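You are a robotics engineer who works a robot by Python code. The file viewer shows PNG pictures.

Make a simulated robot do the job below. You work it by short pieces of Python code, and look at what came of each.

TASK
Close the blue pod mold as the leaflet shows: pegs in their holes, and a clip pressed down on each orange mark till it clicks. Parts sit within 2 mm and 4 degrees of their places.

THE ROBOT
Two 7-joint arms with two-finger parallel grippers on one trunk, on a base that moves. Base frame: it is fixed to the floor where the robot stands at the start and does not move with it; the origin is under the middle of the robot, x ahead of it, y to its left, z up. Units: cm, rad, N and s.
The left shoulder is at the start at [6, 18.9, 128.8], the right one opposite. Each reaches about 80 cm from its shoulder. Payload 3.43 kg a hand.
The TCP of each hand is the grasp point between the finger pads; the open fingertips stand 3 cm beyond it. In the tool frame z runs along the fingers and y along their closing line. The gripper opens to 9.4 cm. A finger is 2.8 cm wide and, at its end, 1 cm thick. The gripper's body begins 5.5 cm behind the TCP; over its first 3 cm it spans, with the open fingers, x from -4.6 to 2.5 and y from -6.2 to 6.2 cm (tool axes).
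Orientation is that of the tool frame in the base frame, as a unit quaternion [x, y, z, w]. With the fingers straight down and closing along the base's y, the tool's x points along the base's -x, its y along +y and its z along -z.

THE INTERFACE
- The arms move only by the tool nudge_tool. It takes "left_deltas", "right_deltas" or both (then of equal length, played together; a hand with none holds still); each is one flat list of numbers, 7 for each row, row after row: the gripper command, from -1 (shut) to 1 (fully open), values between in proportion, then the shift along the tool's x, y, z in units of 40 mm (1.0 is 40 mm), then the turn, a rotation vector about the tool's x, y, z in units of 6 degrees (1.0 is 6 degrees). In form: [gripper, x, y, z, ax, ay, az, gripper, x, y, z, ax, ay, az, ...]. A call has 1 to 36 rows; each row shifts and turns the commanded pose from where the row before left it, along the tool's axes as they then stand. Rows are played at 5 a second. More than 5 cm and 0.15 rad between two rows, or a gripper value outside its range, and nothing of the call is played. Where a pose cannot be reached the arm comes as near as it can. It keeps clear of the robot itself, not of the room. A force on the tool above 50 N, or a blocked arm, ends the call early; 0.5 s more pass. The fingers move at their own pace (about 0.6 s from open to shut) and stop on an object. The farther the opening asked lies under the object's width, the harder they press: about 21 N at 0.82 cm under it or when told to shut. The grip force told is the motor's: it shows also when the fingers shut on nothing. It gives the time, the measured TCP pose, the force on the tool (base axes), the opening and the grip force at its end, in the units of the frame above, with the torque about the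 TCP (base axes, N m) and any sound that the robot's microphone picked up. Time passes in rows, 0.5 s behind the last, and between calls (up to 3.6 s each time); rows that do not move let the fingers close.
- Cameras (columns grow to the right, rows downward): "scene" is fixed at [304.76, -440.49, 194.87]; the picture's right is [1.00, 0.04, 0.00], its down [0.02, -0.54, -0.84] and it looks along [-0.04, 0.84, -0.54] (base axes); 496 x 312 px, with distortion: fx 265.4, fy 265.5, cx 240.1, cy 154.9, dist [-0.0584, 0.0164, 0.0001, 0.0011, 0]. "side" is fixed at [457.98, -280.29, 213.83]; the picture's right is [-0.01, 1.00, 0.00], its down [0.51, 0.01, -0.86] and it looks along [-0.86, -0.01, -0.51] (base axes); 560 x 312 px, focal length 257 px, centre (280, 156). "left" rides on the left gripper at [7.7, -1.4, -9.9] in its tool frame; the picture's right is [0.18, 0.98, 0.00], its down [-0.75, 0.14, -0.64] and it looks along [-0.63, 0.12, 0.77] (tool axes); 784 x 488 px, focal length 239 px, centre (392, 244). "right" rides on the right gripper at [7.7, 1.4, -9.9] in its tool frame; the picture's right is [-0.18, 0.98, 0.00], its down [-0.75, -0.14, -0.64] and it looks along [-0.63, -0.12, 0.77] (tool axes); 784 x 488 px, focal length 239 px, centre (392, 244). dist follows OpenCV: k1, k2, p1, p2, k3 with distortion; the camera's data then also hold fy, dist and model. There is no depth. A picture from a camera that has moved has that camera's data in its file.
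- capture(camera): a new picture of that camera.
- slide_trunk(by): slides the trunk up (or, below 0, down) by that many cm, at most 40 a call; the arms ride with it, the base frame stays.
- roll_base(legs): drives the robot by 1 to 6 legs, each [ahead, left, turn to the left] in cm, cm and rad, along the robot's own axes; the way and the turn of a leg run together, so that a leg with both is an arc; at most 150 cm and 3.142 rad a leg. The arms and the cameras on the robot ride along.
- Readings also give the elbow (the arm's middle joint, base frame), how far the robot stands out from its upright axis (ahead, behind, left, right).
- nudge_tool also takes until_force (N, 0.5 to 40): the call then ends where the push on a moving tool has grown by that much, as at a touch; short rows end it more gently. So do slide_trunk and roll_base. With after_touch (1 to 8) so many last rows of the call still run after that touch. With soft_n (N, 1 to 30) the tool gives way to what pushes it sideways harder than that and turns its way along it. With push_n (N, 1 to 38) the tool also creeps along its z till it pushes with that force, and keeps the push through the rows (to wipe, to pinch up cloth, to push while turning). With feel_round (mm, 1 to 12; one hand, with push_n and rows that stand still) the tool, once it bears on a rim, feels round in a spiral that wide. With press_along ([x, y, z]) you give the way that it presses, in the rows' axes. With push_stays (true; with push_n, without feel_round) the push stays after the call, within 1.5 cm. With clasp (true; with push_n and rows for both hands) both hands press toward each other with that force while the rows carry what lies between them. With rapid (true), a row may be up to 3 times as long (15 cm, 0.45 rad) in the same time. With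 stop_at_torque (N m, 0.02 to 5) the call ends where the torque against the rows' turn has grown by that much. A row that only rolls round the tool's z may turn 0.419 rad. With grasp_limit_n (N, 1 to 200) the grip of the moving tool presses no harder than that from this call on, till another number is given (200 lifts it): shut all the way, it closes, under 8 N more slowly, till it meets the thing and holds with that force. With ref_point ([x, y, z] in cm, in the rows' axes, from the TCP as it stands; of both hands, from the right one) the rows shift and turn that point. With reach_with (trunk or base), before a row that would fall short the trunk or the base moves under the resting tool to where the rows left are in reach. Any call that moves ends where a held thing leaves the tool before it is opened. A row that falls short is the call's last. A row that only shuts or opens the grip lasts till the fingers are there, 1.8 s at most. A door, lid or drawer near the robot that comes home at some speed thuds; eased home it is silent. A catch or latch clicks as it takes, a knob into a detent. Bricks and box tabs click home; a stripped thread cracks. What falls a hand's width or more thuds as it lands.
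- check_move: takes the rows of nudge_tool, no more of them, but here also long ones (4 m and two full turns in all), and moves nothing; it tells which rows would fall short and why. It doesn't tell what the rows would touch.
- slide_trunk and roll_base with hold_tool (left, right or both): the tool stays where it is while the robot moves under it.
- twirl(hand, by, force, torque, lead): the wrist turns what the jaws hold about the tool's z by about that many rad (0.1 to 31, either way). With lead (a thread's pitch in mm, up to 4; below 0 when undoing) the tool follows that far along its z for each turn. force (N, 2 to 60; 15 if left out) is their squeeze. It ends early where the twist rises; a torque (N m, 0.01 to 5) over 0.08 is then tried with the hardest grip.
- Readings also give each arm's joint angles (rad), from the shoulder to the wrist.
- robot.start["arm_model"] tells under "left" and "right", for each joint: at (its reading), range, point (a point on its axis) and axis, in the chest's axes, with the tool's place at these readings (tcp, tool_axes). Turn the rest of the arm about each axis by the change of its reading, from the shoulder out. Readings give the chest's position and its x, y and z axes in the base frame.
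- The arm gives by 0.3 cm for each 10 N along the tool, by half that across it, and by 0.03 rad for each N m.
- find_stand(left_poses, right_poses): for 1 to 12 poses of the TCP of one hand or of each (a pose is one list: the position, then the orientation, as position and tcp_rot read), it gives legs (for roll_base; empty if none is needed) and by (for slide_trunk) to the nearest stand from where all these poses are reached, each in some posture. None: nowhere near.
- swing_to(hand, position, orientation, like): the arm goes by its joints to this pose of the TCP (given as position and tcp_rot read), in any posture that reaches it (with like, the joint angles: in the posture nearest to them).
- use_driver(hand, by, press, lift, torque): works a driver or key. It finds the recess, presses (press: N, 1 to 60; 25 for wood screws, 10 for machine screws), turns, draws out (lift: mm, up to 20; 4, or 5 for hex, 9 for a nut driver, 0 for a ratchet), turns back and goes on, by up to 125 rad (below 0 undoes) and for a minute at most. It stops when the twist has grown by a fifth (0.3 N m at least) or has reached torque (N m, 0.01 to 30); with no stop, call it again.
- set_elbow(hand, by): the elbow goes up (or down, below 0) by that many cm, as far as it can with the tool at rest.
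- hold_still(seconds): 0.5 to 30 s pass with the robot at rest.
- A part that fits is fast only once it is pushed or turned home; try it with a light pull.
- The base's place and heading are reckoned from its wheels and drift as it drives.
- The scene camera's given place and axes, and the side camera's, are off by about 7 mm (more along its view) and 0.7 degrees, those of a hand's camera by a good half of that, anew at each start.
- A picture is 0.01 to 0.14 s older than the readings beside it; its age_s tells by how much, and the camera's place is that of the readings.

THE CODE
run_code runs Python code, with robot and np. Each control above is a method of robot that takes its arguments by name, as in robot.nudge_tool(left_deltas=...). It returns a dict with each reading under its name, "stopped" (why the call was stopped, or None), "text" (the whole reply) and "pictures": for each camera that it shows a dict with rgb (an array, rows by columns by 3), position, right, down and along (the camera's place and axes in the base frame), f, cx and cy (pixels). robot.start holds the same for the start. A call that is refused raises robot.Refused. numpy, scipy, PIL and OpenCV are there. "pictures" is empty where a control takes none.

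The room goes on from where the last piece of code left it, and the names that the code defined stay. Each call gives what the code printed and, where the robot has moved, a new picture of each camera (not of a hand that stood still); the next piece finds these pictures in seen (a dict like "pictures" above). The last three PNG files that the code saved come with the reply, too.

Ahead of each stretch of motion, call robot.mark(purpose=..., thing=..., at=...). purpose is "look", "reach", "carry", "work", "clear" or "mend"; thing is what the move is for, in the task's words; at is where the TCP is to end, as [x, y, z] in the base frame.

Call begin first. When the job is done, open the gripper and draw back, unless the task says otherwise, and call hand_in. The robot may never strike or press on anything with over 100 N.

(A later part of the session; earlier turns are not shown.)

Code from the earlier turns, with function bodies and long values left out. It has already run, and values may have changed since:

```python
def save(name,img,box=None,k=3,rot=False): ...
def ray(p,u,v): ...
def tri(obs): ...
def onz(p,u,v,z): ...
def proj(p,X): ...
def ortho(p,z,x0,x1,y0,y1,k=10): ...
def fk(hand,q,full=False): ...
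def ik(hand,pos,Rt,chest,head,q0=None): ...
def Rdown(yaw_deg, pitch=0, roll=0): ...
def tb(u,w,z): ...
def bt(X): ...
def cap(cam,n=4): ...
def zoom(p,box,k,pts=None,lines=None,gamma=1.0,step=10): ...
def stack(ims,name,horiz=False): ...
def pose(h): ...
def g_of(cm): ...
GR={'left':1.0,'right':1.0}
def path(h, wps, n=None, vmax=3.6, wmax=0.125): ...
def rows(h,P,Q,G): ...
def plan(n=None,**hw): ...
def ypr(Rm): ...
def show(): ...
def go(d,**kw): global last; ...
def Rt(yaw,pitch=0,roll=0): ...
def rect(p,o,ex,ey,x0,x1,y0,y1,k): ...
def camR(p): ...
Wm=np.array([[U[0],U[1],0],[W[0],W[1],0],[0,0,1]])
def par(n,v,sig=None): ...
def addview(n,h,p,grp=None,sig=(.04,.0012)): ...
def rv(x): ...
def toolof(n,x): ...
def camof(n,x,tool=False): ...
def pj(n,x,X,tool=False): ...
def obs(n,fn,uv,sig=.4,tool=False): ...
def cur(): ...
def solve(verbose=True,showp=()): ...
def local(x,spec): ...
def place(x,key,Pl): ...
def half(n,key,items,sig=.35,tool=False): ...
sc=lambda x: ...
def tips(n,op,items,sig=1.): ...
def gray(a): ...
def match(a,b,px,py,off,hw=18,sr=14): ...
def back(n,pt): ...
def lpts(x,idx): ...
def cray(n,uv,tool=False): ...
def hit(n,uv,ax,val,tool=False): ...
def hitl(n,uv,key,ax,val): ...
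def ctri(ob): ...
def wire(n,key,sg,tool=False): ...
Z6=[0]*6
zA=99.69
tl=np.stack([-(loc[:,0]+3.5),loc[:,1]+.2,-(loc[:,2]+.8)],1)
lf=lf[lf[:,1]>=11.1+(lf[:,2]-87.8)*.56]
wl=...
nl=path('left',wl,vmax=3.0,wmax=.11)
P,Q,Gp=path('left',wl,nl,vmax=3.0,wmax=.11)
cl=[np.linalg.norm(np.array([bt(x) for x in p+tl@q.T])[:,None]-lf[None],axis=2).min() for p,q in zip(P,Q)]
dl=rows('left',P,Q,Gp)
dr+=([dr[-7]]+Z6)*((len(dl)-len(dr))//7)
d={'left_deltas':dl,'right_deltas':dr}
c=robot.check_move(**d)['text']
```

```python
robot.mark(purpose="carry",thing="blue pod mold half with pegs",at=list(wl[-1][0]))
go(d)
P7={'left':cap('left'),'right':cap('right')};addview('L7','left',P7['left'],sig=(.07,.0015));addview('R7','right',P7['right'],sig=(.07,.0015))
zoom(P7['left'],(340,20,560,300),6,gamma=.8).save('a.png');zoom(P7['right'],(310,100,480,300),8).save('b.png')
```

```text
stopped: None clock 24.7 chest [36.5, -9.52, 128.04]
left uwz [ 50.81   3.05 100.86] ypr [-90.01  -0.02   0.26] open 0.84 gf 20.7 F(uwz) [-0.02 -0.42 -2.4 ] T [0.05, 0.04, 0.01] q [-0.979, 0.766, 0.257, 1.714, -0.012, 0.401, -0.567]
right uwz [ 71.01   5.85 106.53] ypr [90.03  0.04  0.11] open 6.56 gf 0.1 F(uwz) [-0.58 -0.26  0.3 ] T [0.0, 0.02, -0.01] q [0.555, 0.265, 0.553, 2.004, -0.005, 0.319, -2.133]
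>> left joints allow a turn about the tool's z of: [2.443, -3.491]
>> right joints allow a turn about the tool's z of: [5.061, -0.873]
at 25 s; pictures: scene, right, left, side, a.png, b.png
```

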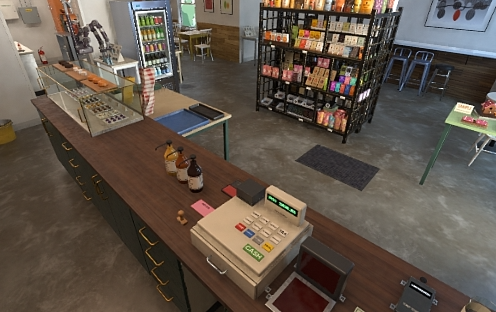

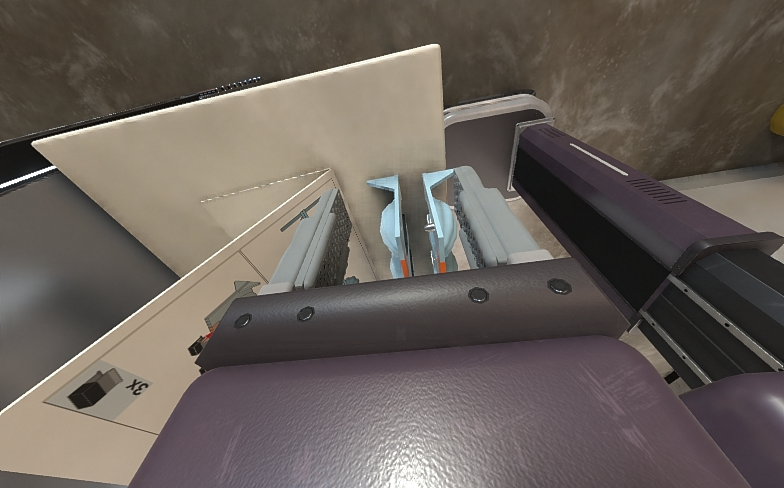

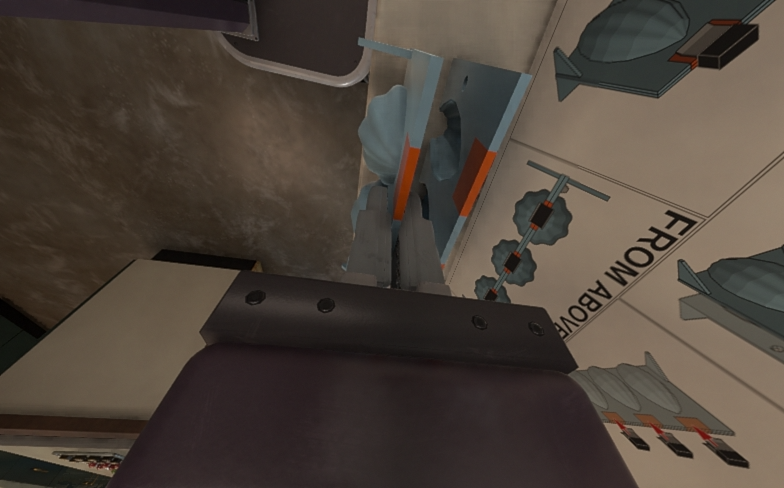

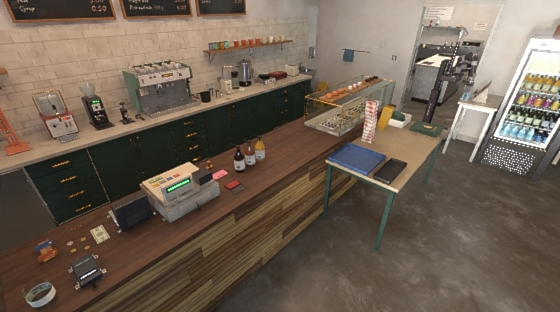

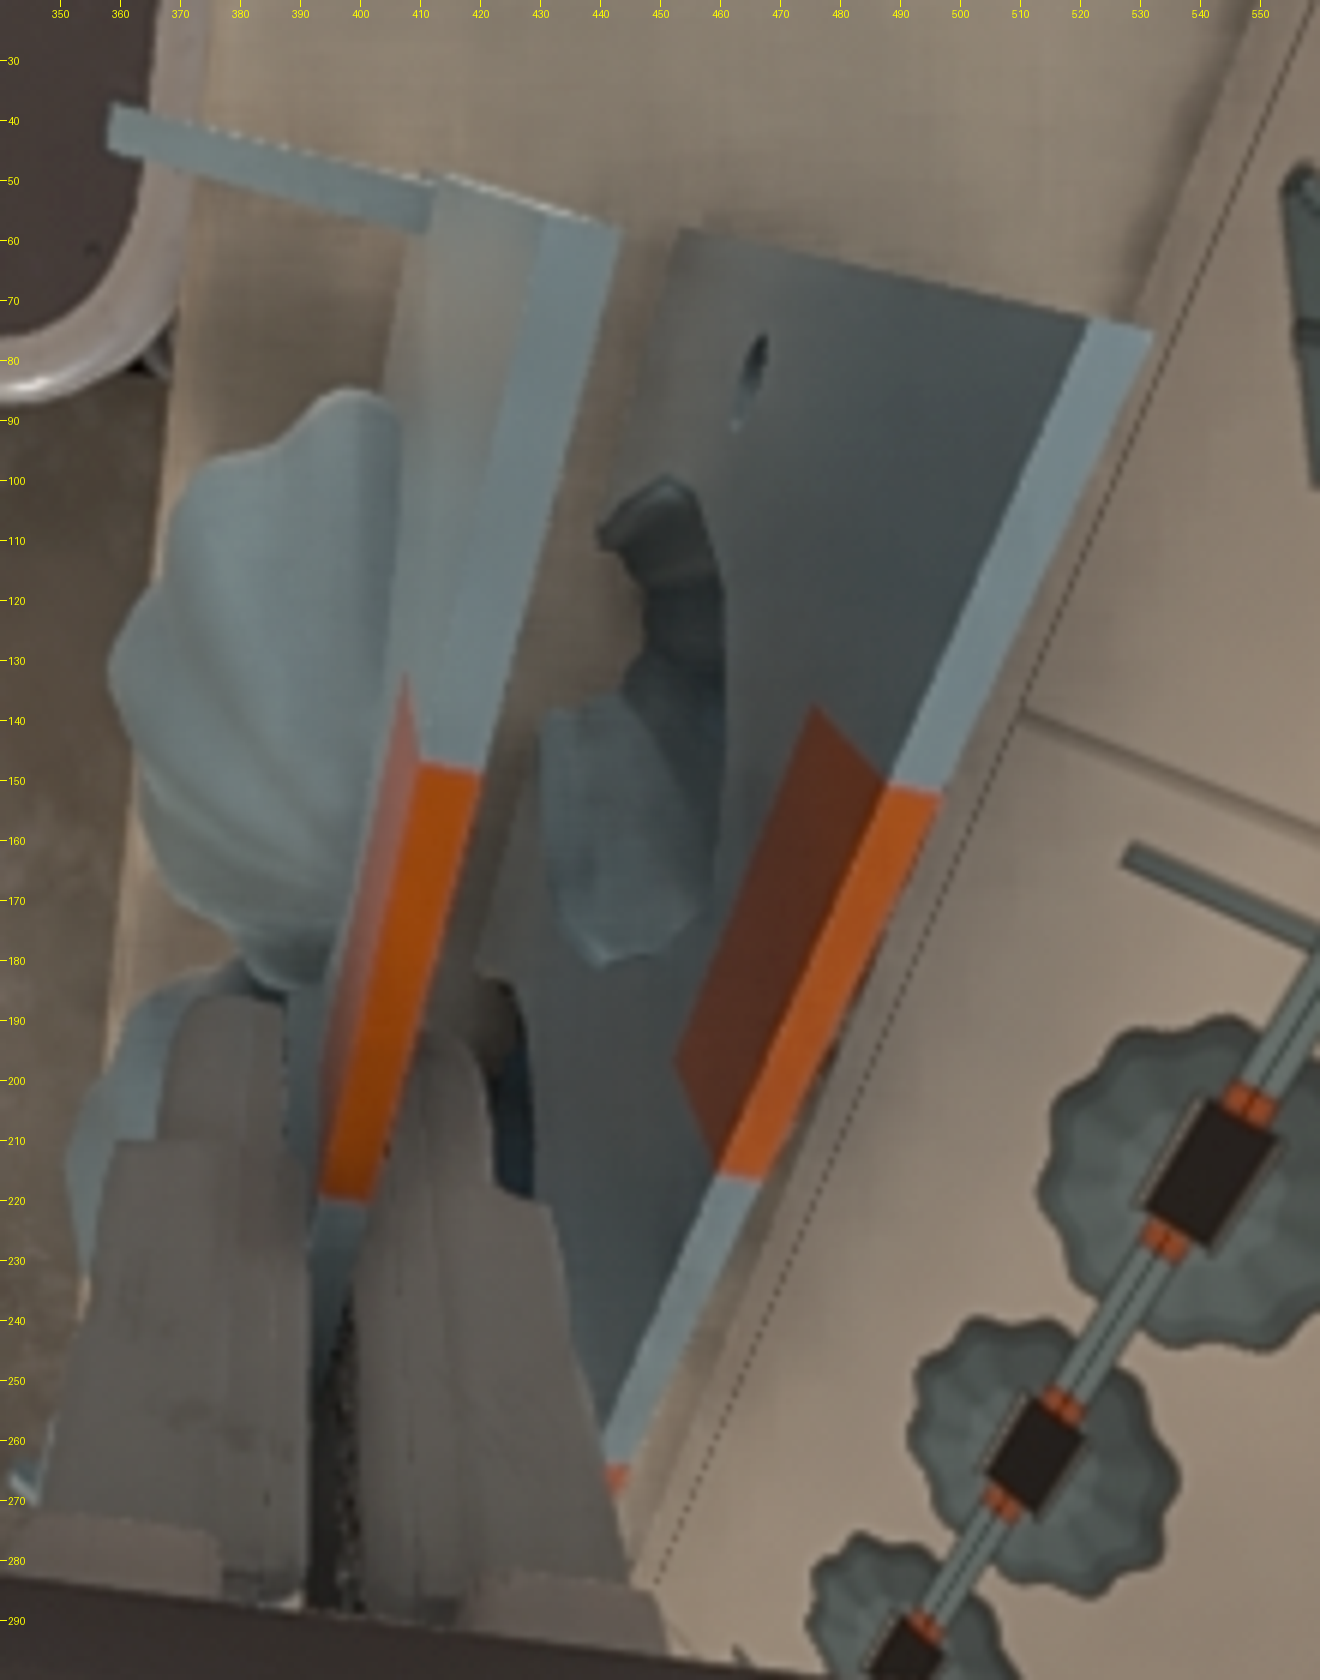

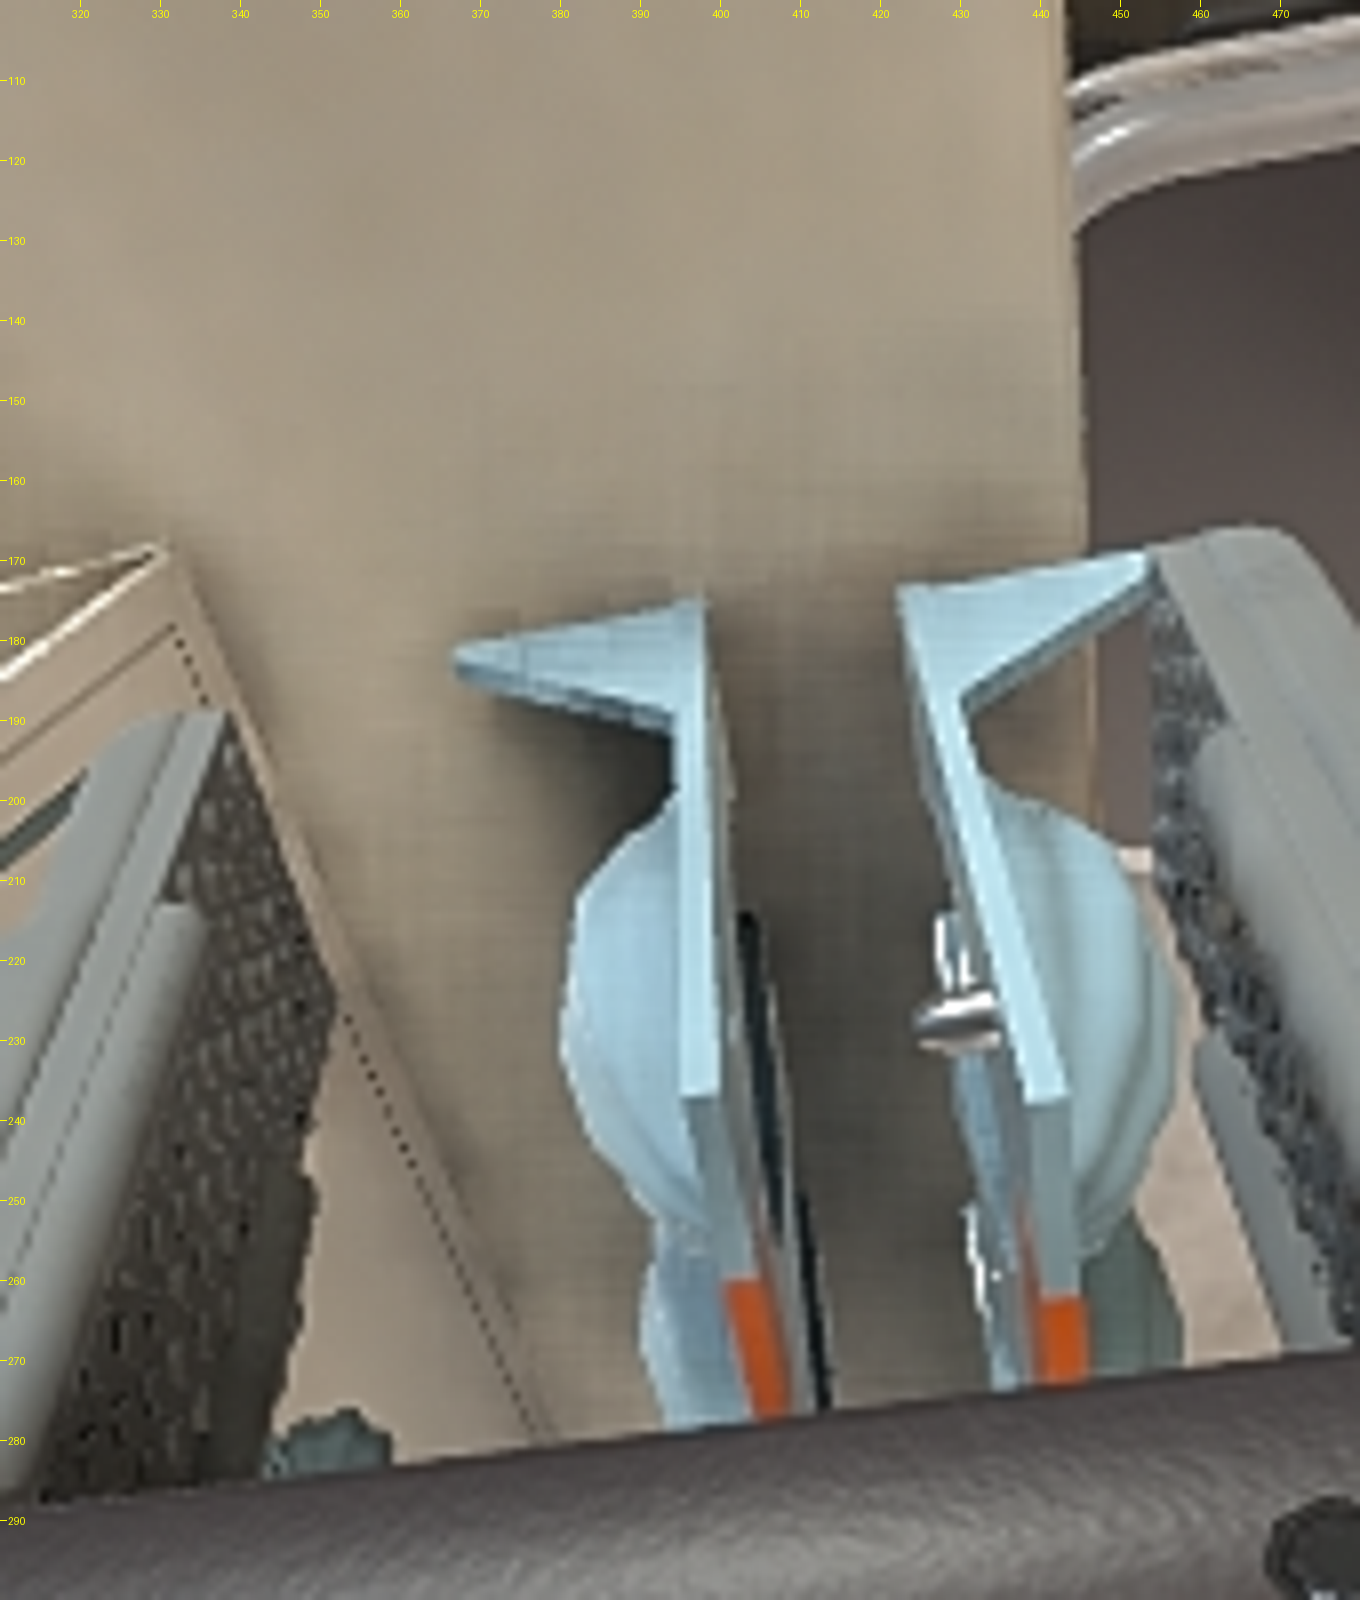

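```python
par('B1',[54.3,6.4,0]);par('A7',[54.3,3.2,101.6,0,0,0])
half('L7','B1',[('Lend',0,0,521.7,72.8),('Lend',1,0,532.5,75.2),(0,0,0,488.2,150.2),(0,1,0,497.4,152.1),(1,0,0,459.6,215.3),(1,1,0,467.2,216.6),(2,0,0,438.4,263.3),(2,1,0,445.1,264.2),(0,0,'m',475.6,136.7),(1,0,'m',452.3,197),('Lend',0,'b',453.2,57.7)])
half('L7','A7',[('Lend',-1,0,431.0,55.0),('Lend',0,0,443.8,58.0),(0,-1,0,409.8,146.6),(0,0,0,420.6,148.8),(1,-1,0,393.1,218.9),(1,0,0,402.0,220.3),(0,-1,'m',407.5,131.5)])
half('R7','B1',[('Rend',0,0,400.0,236.6),('Rend',1,0,395.0,237.2),(5,0,0,404.8,259.6),(5,1,0,400.2,260.1),('Rend',0,'b',398.0,174.5)])
half('R7','A7',[('Rend',0,0,438.3,237.9),('Rend',-1,0,443.7,237.3),(5,0,0,440.2,262.3),(5,-1,0,445.3,261.8),('Rend',0,'b',422.0,173.3)])
X=solve(showp=['dim','zt','B1','A7','camleft','camright'])
print('hole',hitl('L7',(467,75.5),'B1',1,0),hitl('L7',(462.5,92),'B1',1,0))
print('peg',[hitl('R7',uv,'A7',0,10.4) for uv in [(424.3,227),(424.5,230.5),(429,224.5),(429.5,232)]])
print('edge',hit('L7',(369,80),2,X['zt'][0]),hit('R7',(445.5,150),2,X['zt'][0]))
```

```text
res [('R1', 0.21), ('R2', 0.33), ('L2', 0.12), ('L1', 0.19), ('L1', 0.08), ('R1', 0.1), ('L1', 0.46), ('L2', 0.37), ('R1', 0.35), ('R2', 0.34), ('L1', 0.67), ('L2', 0.72), ('R1', 0.57), ('R2', 1.88), ('L1', 0.11), ('R1', 0.12), ('R2', 0.06), ('L3', 0.22), ('L4', 0.32), ('L5', 0.12), ('L7', 0.18), ('L7', 0.18), ('R7', 0.18), ('R7', 0.12)]
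dim [22.953 12.651  0.419  6.994  3.396  1.935] +- [0.062 0.101 0.005 0.019 0.011 0.023]
zt [87.695] +- [0.177]
B1 [54.23   6.529  0.   ] +- [0.062 0.067 0.003]
A7 [ 54.349   3.417 101.466   0.008   0.005  -0.   ] +- [0.061 0.067 0.145 0.004 0.003 0.003]
camleft [ 0.29   0.098 -0.176  0.004 -0.002 -0.   ] +- [0.054 0.032 0.144 0.001 0.002 0.002]
camright [-0.553 -0.471  0.083  0.003  0.     0.001] +- [0.053 0.022 0.144 0.001 0.002 0.002]
hole [-10.8   0.   -7.1] [-9.95  0.   -6.92]
peg [array([10.4 ,  0.88, -3.22]), array([10.4 ,  0.92, -2.67]), array([10.4,  0.4, -3.5]), array([10.4 ,  0.5 , -2.34])]
edge [45.36  0.38 87.7 ] [67.67  0.45 87.7 ]
at 25 s; pictures: none, as the robot has not moved
```

```python
def rel(h,dv,rot=(0,0,0)):
    p,Rm=pose(h);return tb(*(bt(p)+np.array(dv))),rv(Wm.T@np.array(rot,float))@Rm
w1=rel('left',(-.11,.95,-.6),(-.005,-.005,0));w2=rel('left',(-.11,1.0,-1.17),(-.005,-.005,0))
robot.mark(purpose="carry",thing="blue pod mold half with pegs",at=list(w2[0]))
d=plan(n=5,left=[(*w1,-1),(*w2,-1)]);go(d)
def snap(k,hands=('left','right')):
    out={}
    for h in hands: out[h]=cap(h);addview(h[0].upper()+str(k),h,out[h],sig=(.07,.0015))
    return out
P8=snap(8)
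zoom(P8['left'],(380,40,530,290),7,gamma=.8).save('a.png');zoom(P8['right'],(355,160,460,285),12).save('b.png')
```

```text
stopped: None clock 26.1 chest [36.51, -9.51, 128.04]
left uwz [50.63  4.05 99.68] ypr [-90.01  -0.04  -0.11] open 0.84 gf 21.0 F(uwz) [-0.01 -0.14 -1.2 ] T [0.07, 0.04, -0.04] q [-0.951, 0.803, 0.258, 1.681, 0.009, 0.394, -0.616]
right uwz [ 71.01   5.85 106.53] ypr [90.14  0.04  0.11] open 6.56 gf 0.0 F(uwz) [0.29 0.13 0.7 ] T [0.04, 0.03, 0.01] q [0.555, 0.265, 0.553, 2.004, -0.005, 0.319, -2.135]
>> left joints allow a turn about the tool's z of: [2.269, -3.491]
at 26 s; pictures: scene, left, side, a.png, b.png
```

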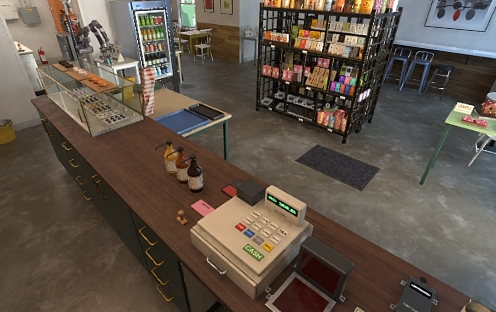

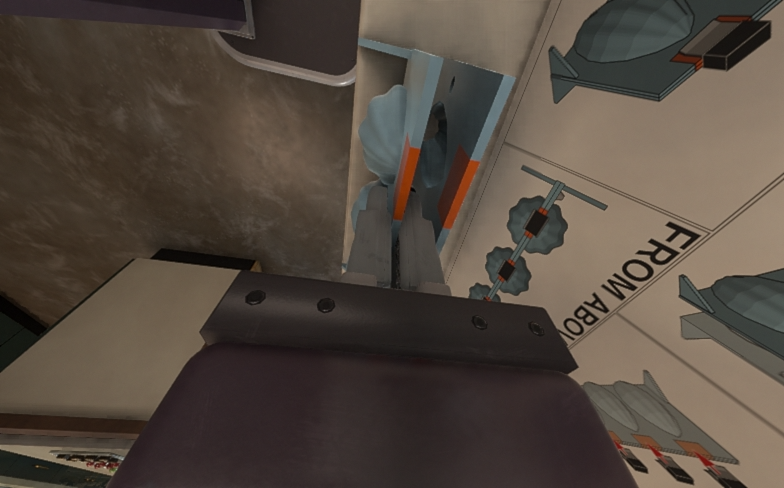

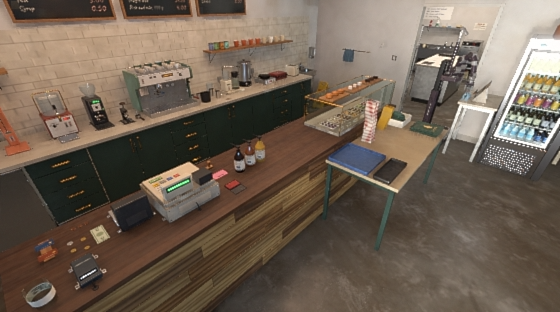

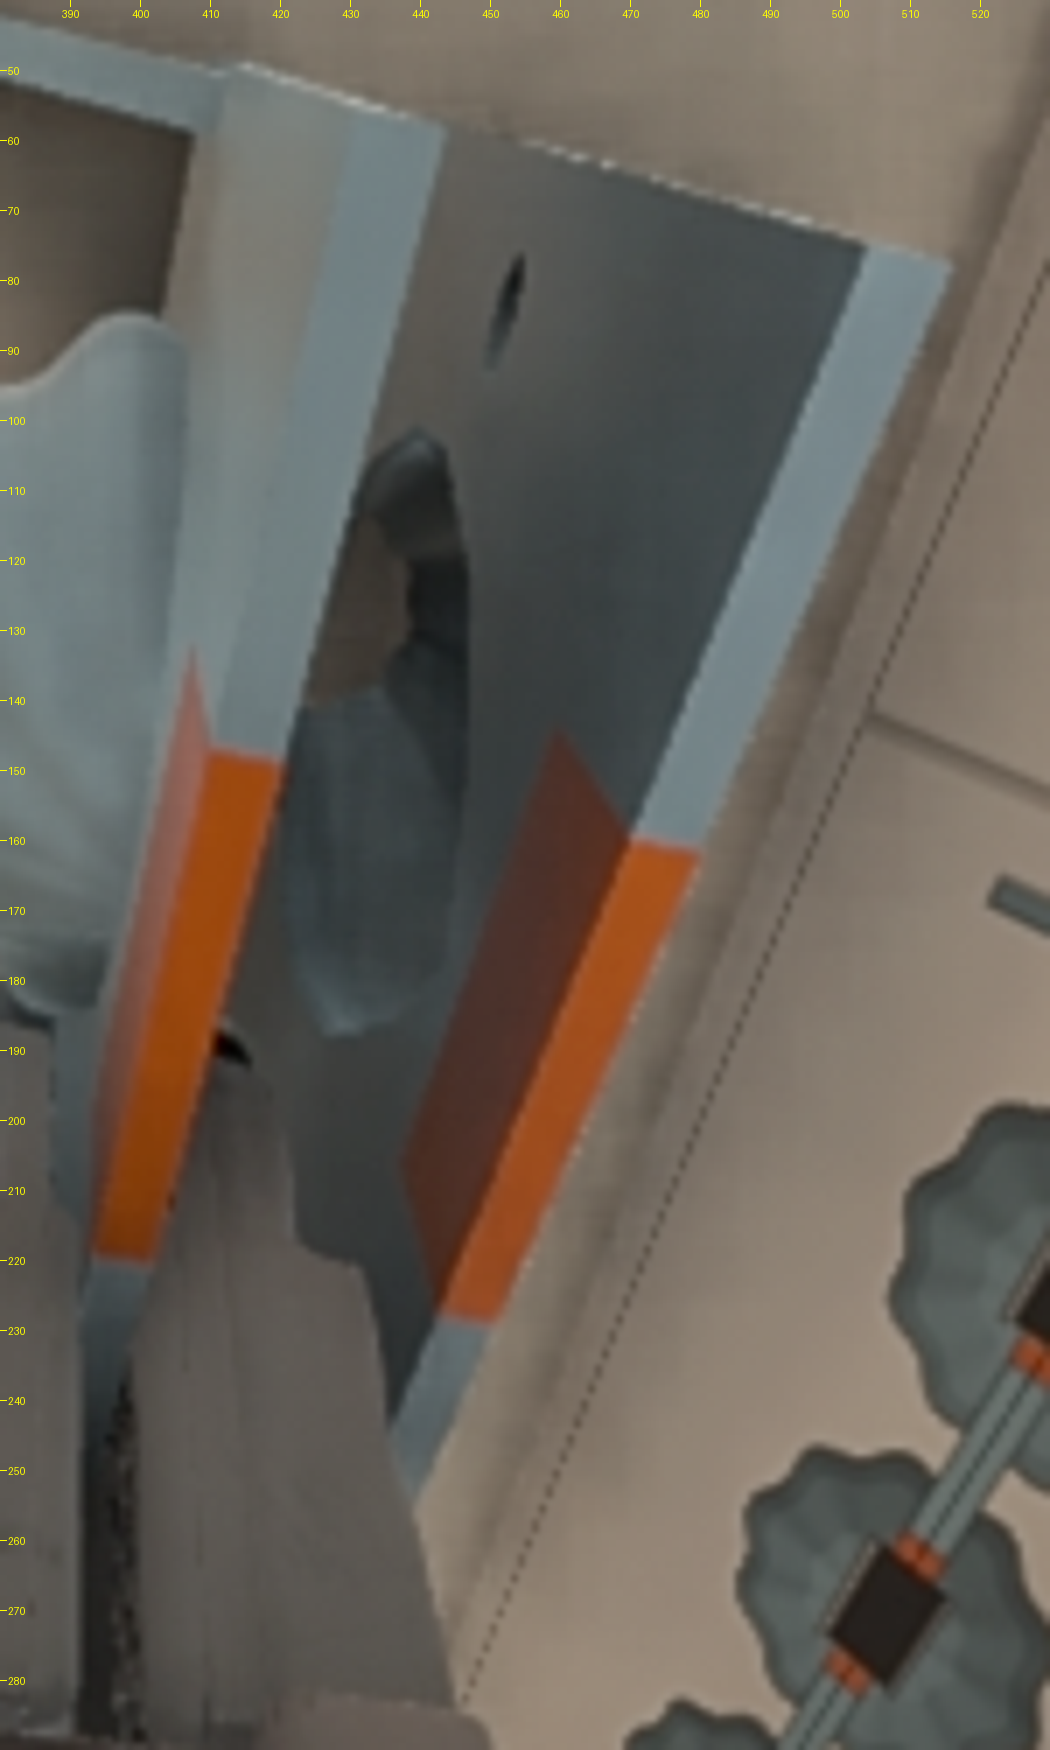

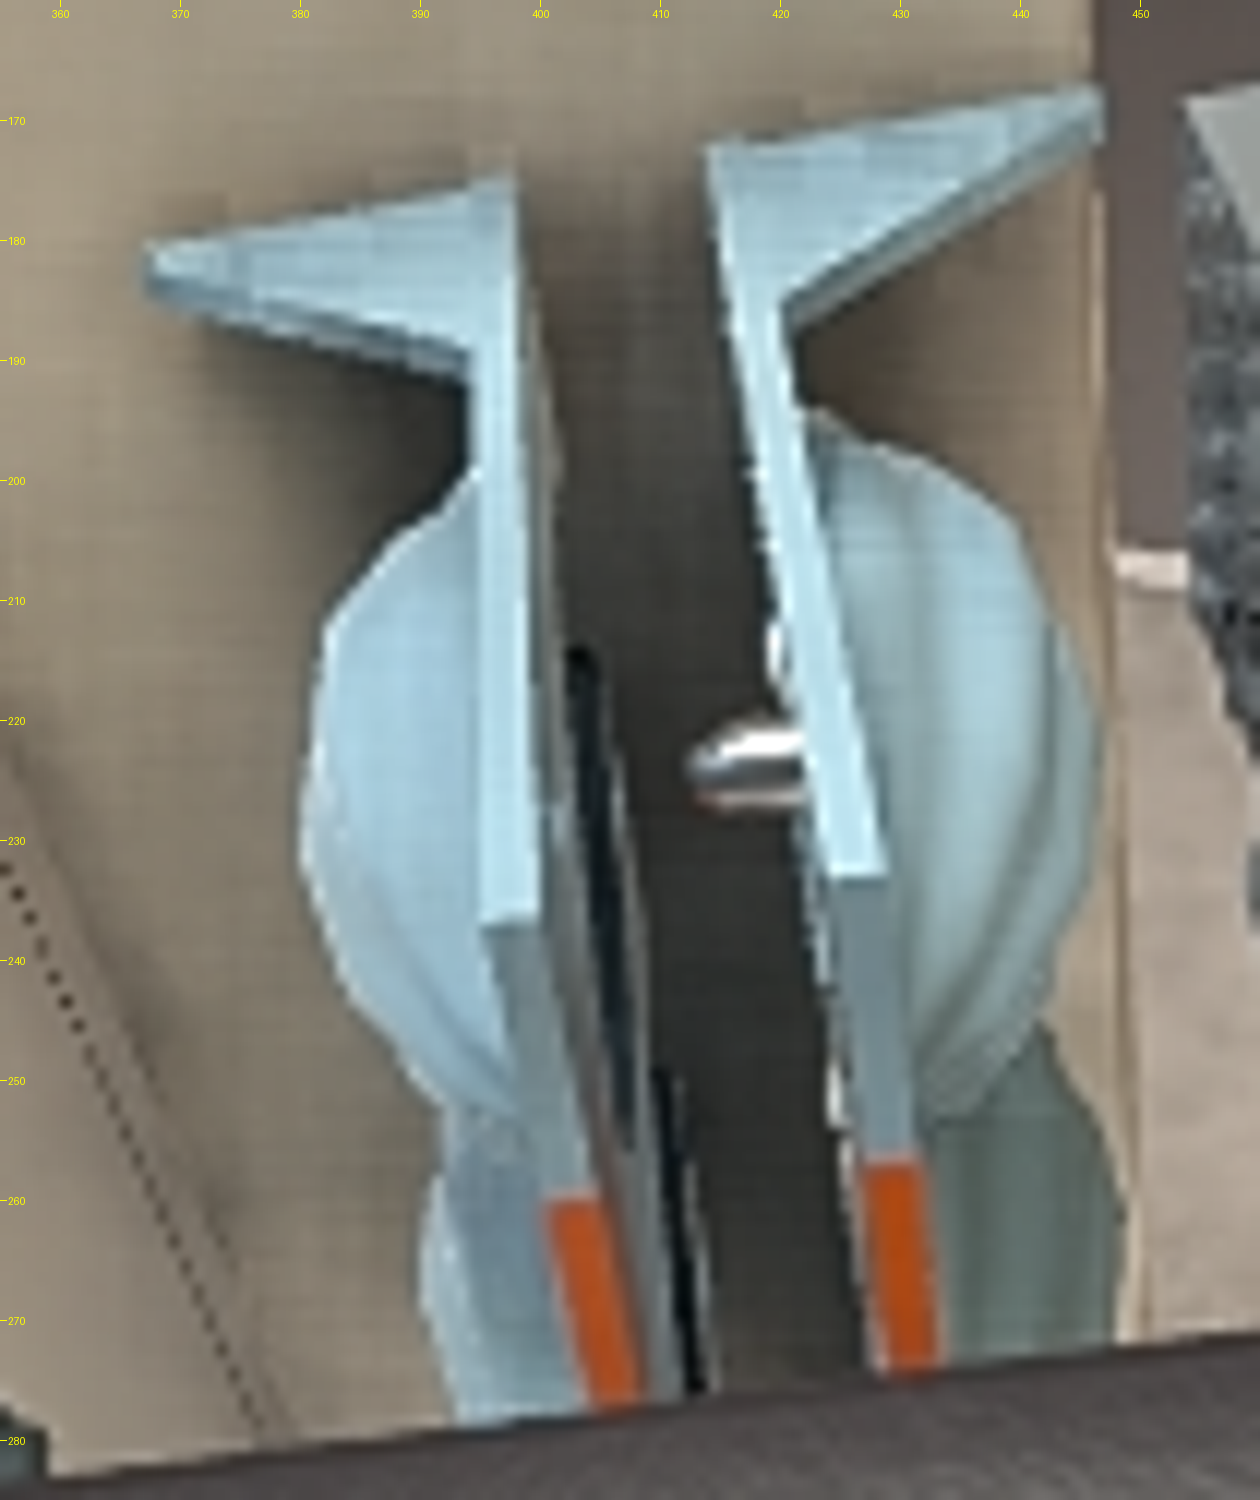

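```python
par('A8',[54.23,4.4,100.3,0,0,0])
half('L8','B1',[('Lend',0,0,503.8,74.3),('Lend',1,0,516.2,77.4),(0,0,0,470.0,159.5),(0,1,0,480.2,161.6),(1,0,0,442.5,227.6),(1,1,0,450.9,229.0),(0,0,'m',459.3,143.5),(1,0,'m',436.8,206.3)])
half('L8','A8',[('Lend',-1,0,431.0,54.8),('Lend',0,0,443.9,58.0),(0,-1,0,409.8,146.6),(0,0,0,420.7,148.8),(1,-1,0,393.1,218.9),(1,0,0,402.0,220.3),(0,-1,'m',407.5,131.5)])
half('R7','A8',[('Rend',0,0,424.1,233.2),('Rend',-1,0,429.1,232.7),(5,0,0,426.7,256.8),(5,-1,0,431.6,256.3),('Rend',0,'b',413.8,172.0)])
X=solve(showp=['dim','zt','B1','A8']);print(X['zt']+X['dim'][1])
```

```text
res [('R1', 0.21), ('R2', 0.34), ('L2', 0.13), ('L1', 0.18), ('L1', 0.08), ('R1', 0.09), ('L1', 0.45), ('L2', 0.37), ('R1', 0.36), ('R2', 0.33), ('L1', 0.68), ('L2', 0.71), ('R1', 0.55), ('R2', 1.86), ('L1', 0.11), ('R1', 0.12), ('R2', 0.06), ('L3', 0.22), ('L4', 0.34), ('L5', 0.1), ('L7', 0.17), ('L7', 0.16), ('R7', 0.18), ('R7', 0.12), ('L8', 0.14), ('L8', 0.14), ('R7', 0.12)]
dim [22.954 12.654  0.421  6.993  3.393  1.949] +- [0.06  0.097 0.004 0.018 0.011 0.019]
zt [87.69] +- [0.172]
B1 [54.228  6.497  0.001] +- [0.052 0.053 0.002]
A8 [ 54.185   4.461 100.331  -0.001   0.001  -0.001] +- [0.052 0.053 0.143 0.004 0.003 0.002]
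[100.34]
at 26 s; pictures: none, as the robot has not moved
```

```python
pl=bt(pose('left')[0]);Rl=pose('left')[1];ztop=100.34
robot.mark(purpose="clear",thing="blue pod mold half with pegs",at=list(tb(pl[0],pl[1],105)))
GR['left']=g_of(1.25)
d=plan(n=5,left=[(tb(pl[0],pl[1],104.8),Rl,g_of(1.25))]);d['left_deltas']=[g_of(1.25)]+Z6+d['left_deltas']
go(d)
P9=snap(9)
zoom(P9['left'],(370,40,520,290),6,gamma=.8).save('a.png');zoom(P9['right'],(355,160,460,285),10).save('b.png')
```

```text
stopped: None clock 28.1 chest [36.5, -9.52, 128.04]
left uwz [ 50.66   4.1  104.92] ypr [-90.01  -0.04  -0.11] open 1.24 gf 0.0 F(uwz) [ 0.67  0.75 -0.1 ] T [-0.05, 0.0, 0.02] q [-0.951, 0.682, 0.225, 1.733, 0.009, 0.496, -0.614]
right uwz [ 71.02   5.86 106.52] ypr [90.14  0.04  0.11] open 6.56 gf 0.0 F(uwz) [-0.28  0.15 -0.3 ] T [0.0, -0.01, 0.0] q [0.555, 0.265, 0.553, 2.002, -0.005, 0.321, -2.135]
>> left joints allow a turn about the tool's z of: [2.269, -3.491]
at 28 s; pictures: scene, left, side, a.png, b.png
```

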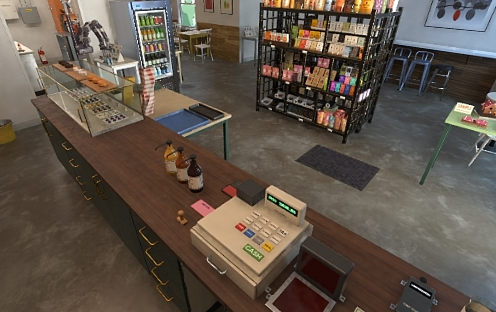

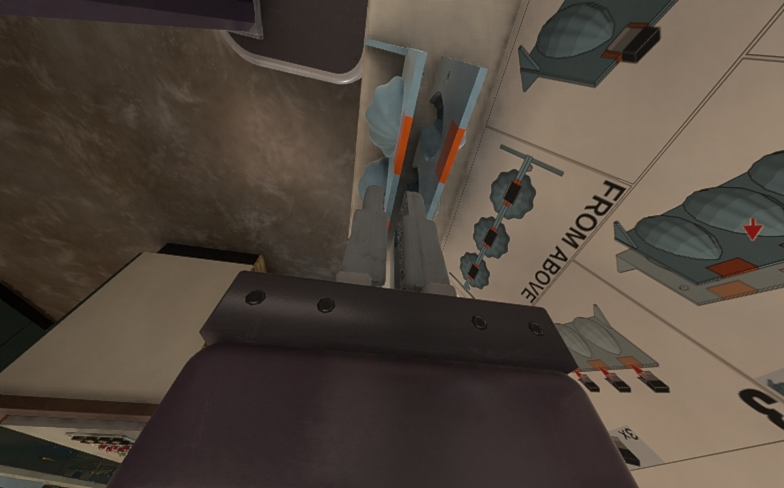

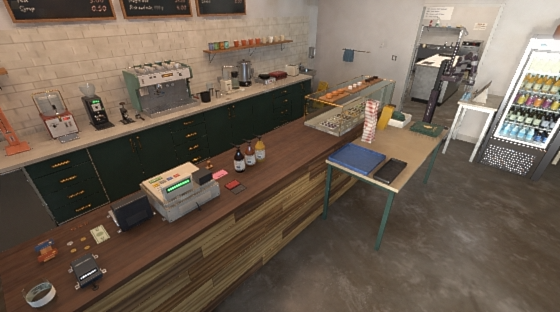

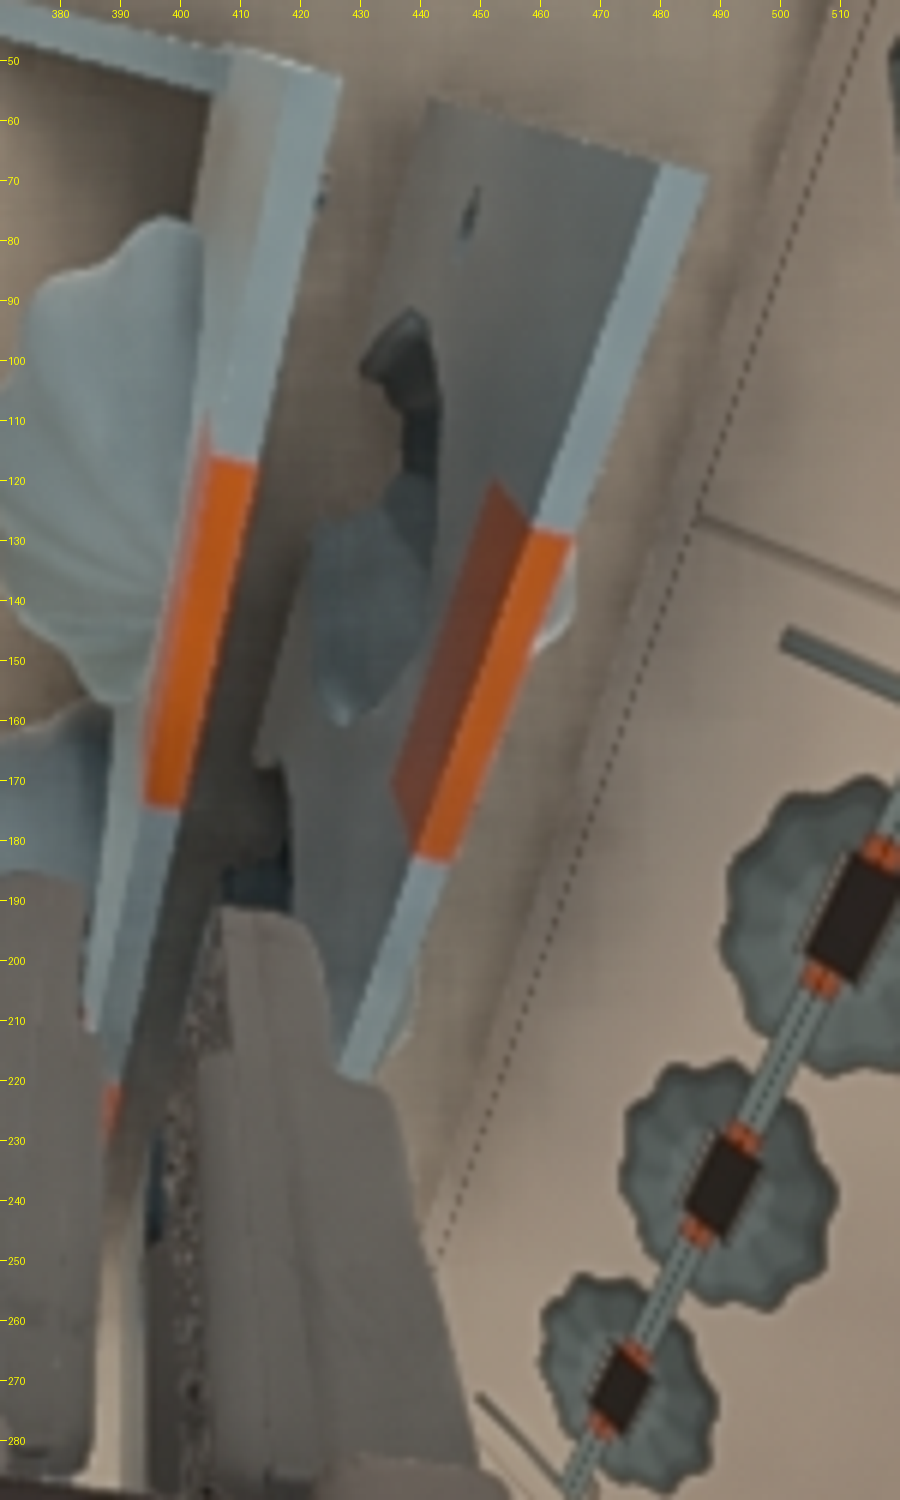

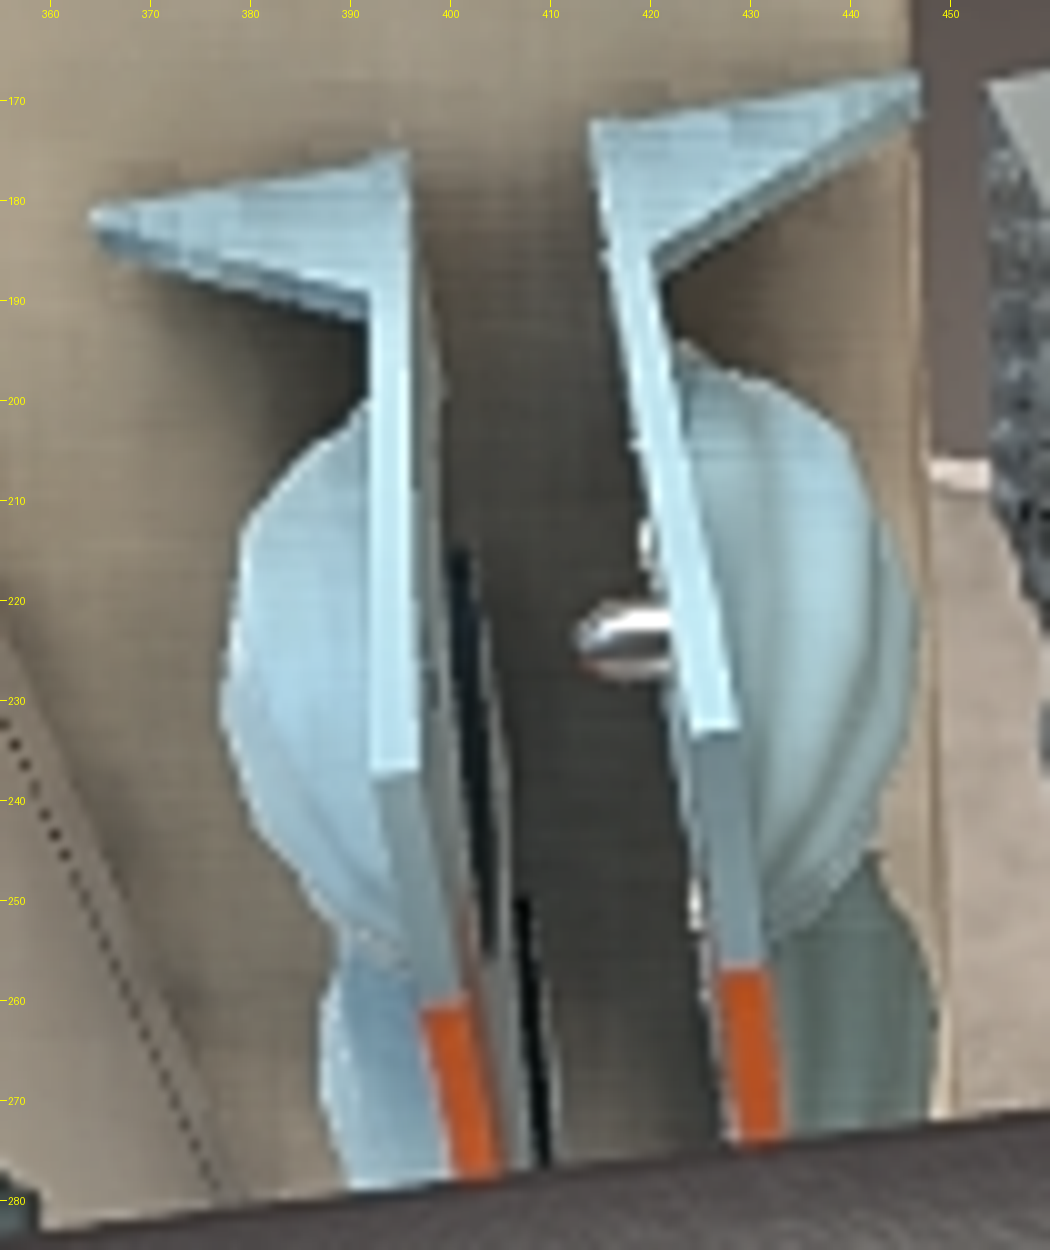

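```python
par('A9',[54.2,4.46,0]);par('B9',[54.2,6.8,0])
half('L9','B9',[('Lend',0,0,479.8,66.8),('Lend',1,0,488.2,69.0),(0,0,0,458.1,127.6),(0,1,0,465.6,129.1),(1,0,0,438.5,182.6),(1,1,0,445.0,183.8),(0,0,'m',452.3,119.3),(1,0,'m',434.7,170.7),('Lend',0,'b',441.8,56)])
half('L9','A9',[('Lend',-1,0,418.3,50.6),('Lend',0,0,427.2,52.7),(0,-1,0,405.0,115.6),(0,0,0,412.9,117.2),(1,-1,0,393.5,173.8),(1,0,0,400.2,175.1),(2,0,0,390.3,220.2)])
half('R9','A9',[('Rend',0,0,424.1,233.2),('Rend',-1,0,429.1,232.7),(5,0,0,426.7,256.9),(5,-1,0,431.6,256.4),('Rend',0,'b',413.9,172.0)])
half('R9','B9',[('Rend',0,0,397.1,236.8),('Rend',1,0,392.0,237.4),(5,0,0,401.5,260.3),(5,1,0,396.9,261.0),('Rend',0,'b',395.9,174.8)])
X=solve(showp=['dim','zt','B9','A9']);print(X['zt']+X['dim'][1])
sm=(X['A9']+X['B9'])/2
pr_=np.array([sm[0]+3.5,sm[1]+3.5*sm[2],ztop-1.3]);yr=90+np.degrees(sm[2])
d=plan(left=[(tb(38,6.3,106),Rt(-90),g_of(4.5))],right=[(tb(pr_[0]+.6,pr_[1],105),Rt(yr),g_of(5)),(tb(pr_[0],pr_[1],102.5),Rt(yr),g_of(5)),(tb(*pr_),Rt(yr),g_of(4.6))],vmax=2.5)
print(pr_,yr,robot.check_move(**d)['text'])
```

```text
res [('R1', 0.21), ('R2', 0.34), ('L2', 0.13), ('L1', 0.19), ('L1', 0.09), ('R1', 0.11), ('L1', 0.49), ('L2', 0.36), ('R1', 0.34), ('R2', 0.34), ('L1', 0.65), ('L2', 0.76), ('R1', 0.62), ('R2', 1.88), ('L1', 0.11), ('R1', 0.12), ('R2', 0.06), ('L3', 0.25), ('L4', 0.35), ('L5', 0.11), ('L7', 0.16), ('L7', 0.17), ('R7', 0.17), ('R7', 0.12), ('L8', 0.14), ('L8', 0.14), ('R7', 0.12), ('L9', 0.21), ('L9', 0.22), ('R9', 0.12), ('R9', 0.17)]
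dim [22.958 12.624  0.423  6.991  3.395  1.944] +- [0.059 0.08  0.004 0.018 0.01  0.018]
zt [87.724] +- [0.161]
B9 [54.316  6.954 -0.02 ] +- [0.059 0.056 0.003]
A9 [54.27   4.461 -0.004] +- [0.059 0.056 0.003]
[100.35]
[57.79  5.67 99.04] 89.32555796449472 every row is in reach
at 28 s; pictures: scene, side
```

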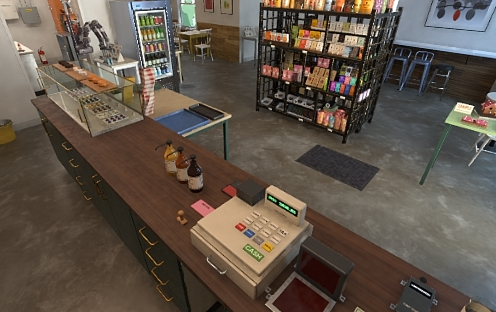

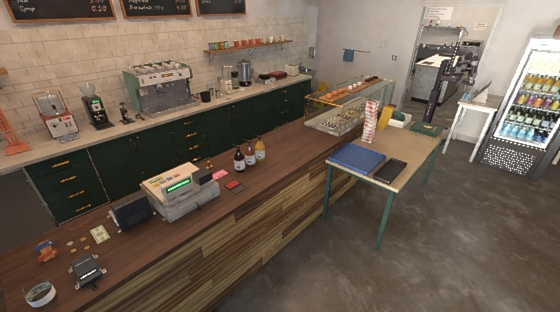

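```python
d=plan(left=[(tb(38,6.3,106),Rt(-90),g_of(4.5))],right=[(tb(pr_[0]+.6,pr_[1],105),Rt(yr),g_of(5.4)),(tb(pr_[0],pr_[1],102.5),Rt(yr),g_of(5.4)),(tb(*pr_),Rt(yr),g_of(4.8))],vmax=2.5)
robot.mark(purpose="reach",thing="blue pod mold",at=list(tb(*pr_)))
go(d)
P10=snap(10)
stack([zoom(P10['left'],(340,140,460,290),7,gamma=.8),zoom(P10['right'],(310,20,470,290),4,step=20)],'a.png',True)
```

```text
stopped: None clock 30.6 chest [36.43, -9.5, 128.59]
left uwz [ 37.98   6.37 105.76] ypr [-90.01  -0.21   0.08] open 4.43 gf 0.0 F(uwz) [0. 0. 0.] T [0.02, -0.03, 0.04] q [-0.675, 0.51, 0.278, 2.054, 0.005, 0.295, -0.89]
right uwz [57.68  5.48 99.1 ] ypr [89.27 -0.15 -0.06] open 4.9 gf 0.0 F(uwz) [0.36 0.2  0.5 ] T [-0.03, -0.01, -0.03] q [0.103, 0.34, 0.822, 1.958, 0.052, 0.021, -1.724]
>> left joints allow a turn about the tool's z of: [2.094, -3.84]
>> right joints allow a turn about the tool's z of: [6.283, -4.189]
at 31 s; pictures: scene, right, left, side, a.png
```

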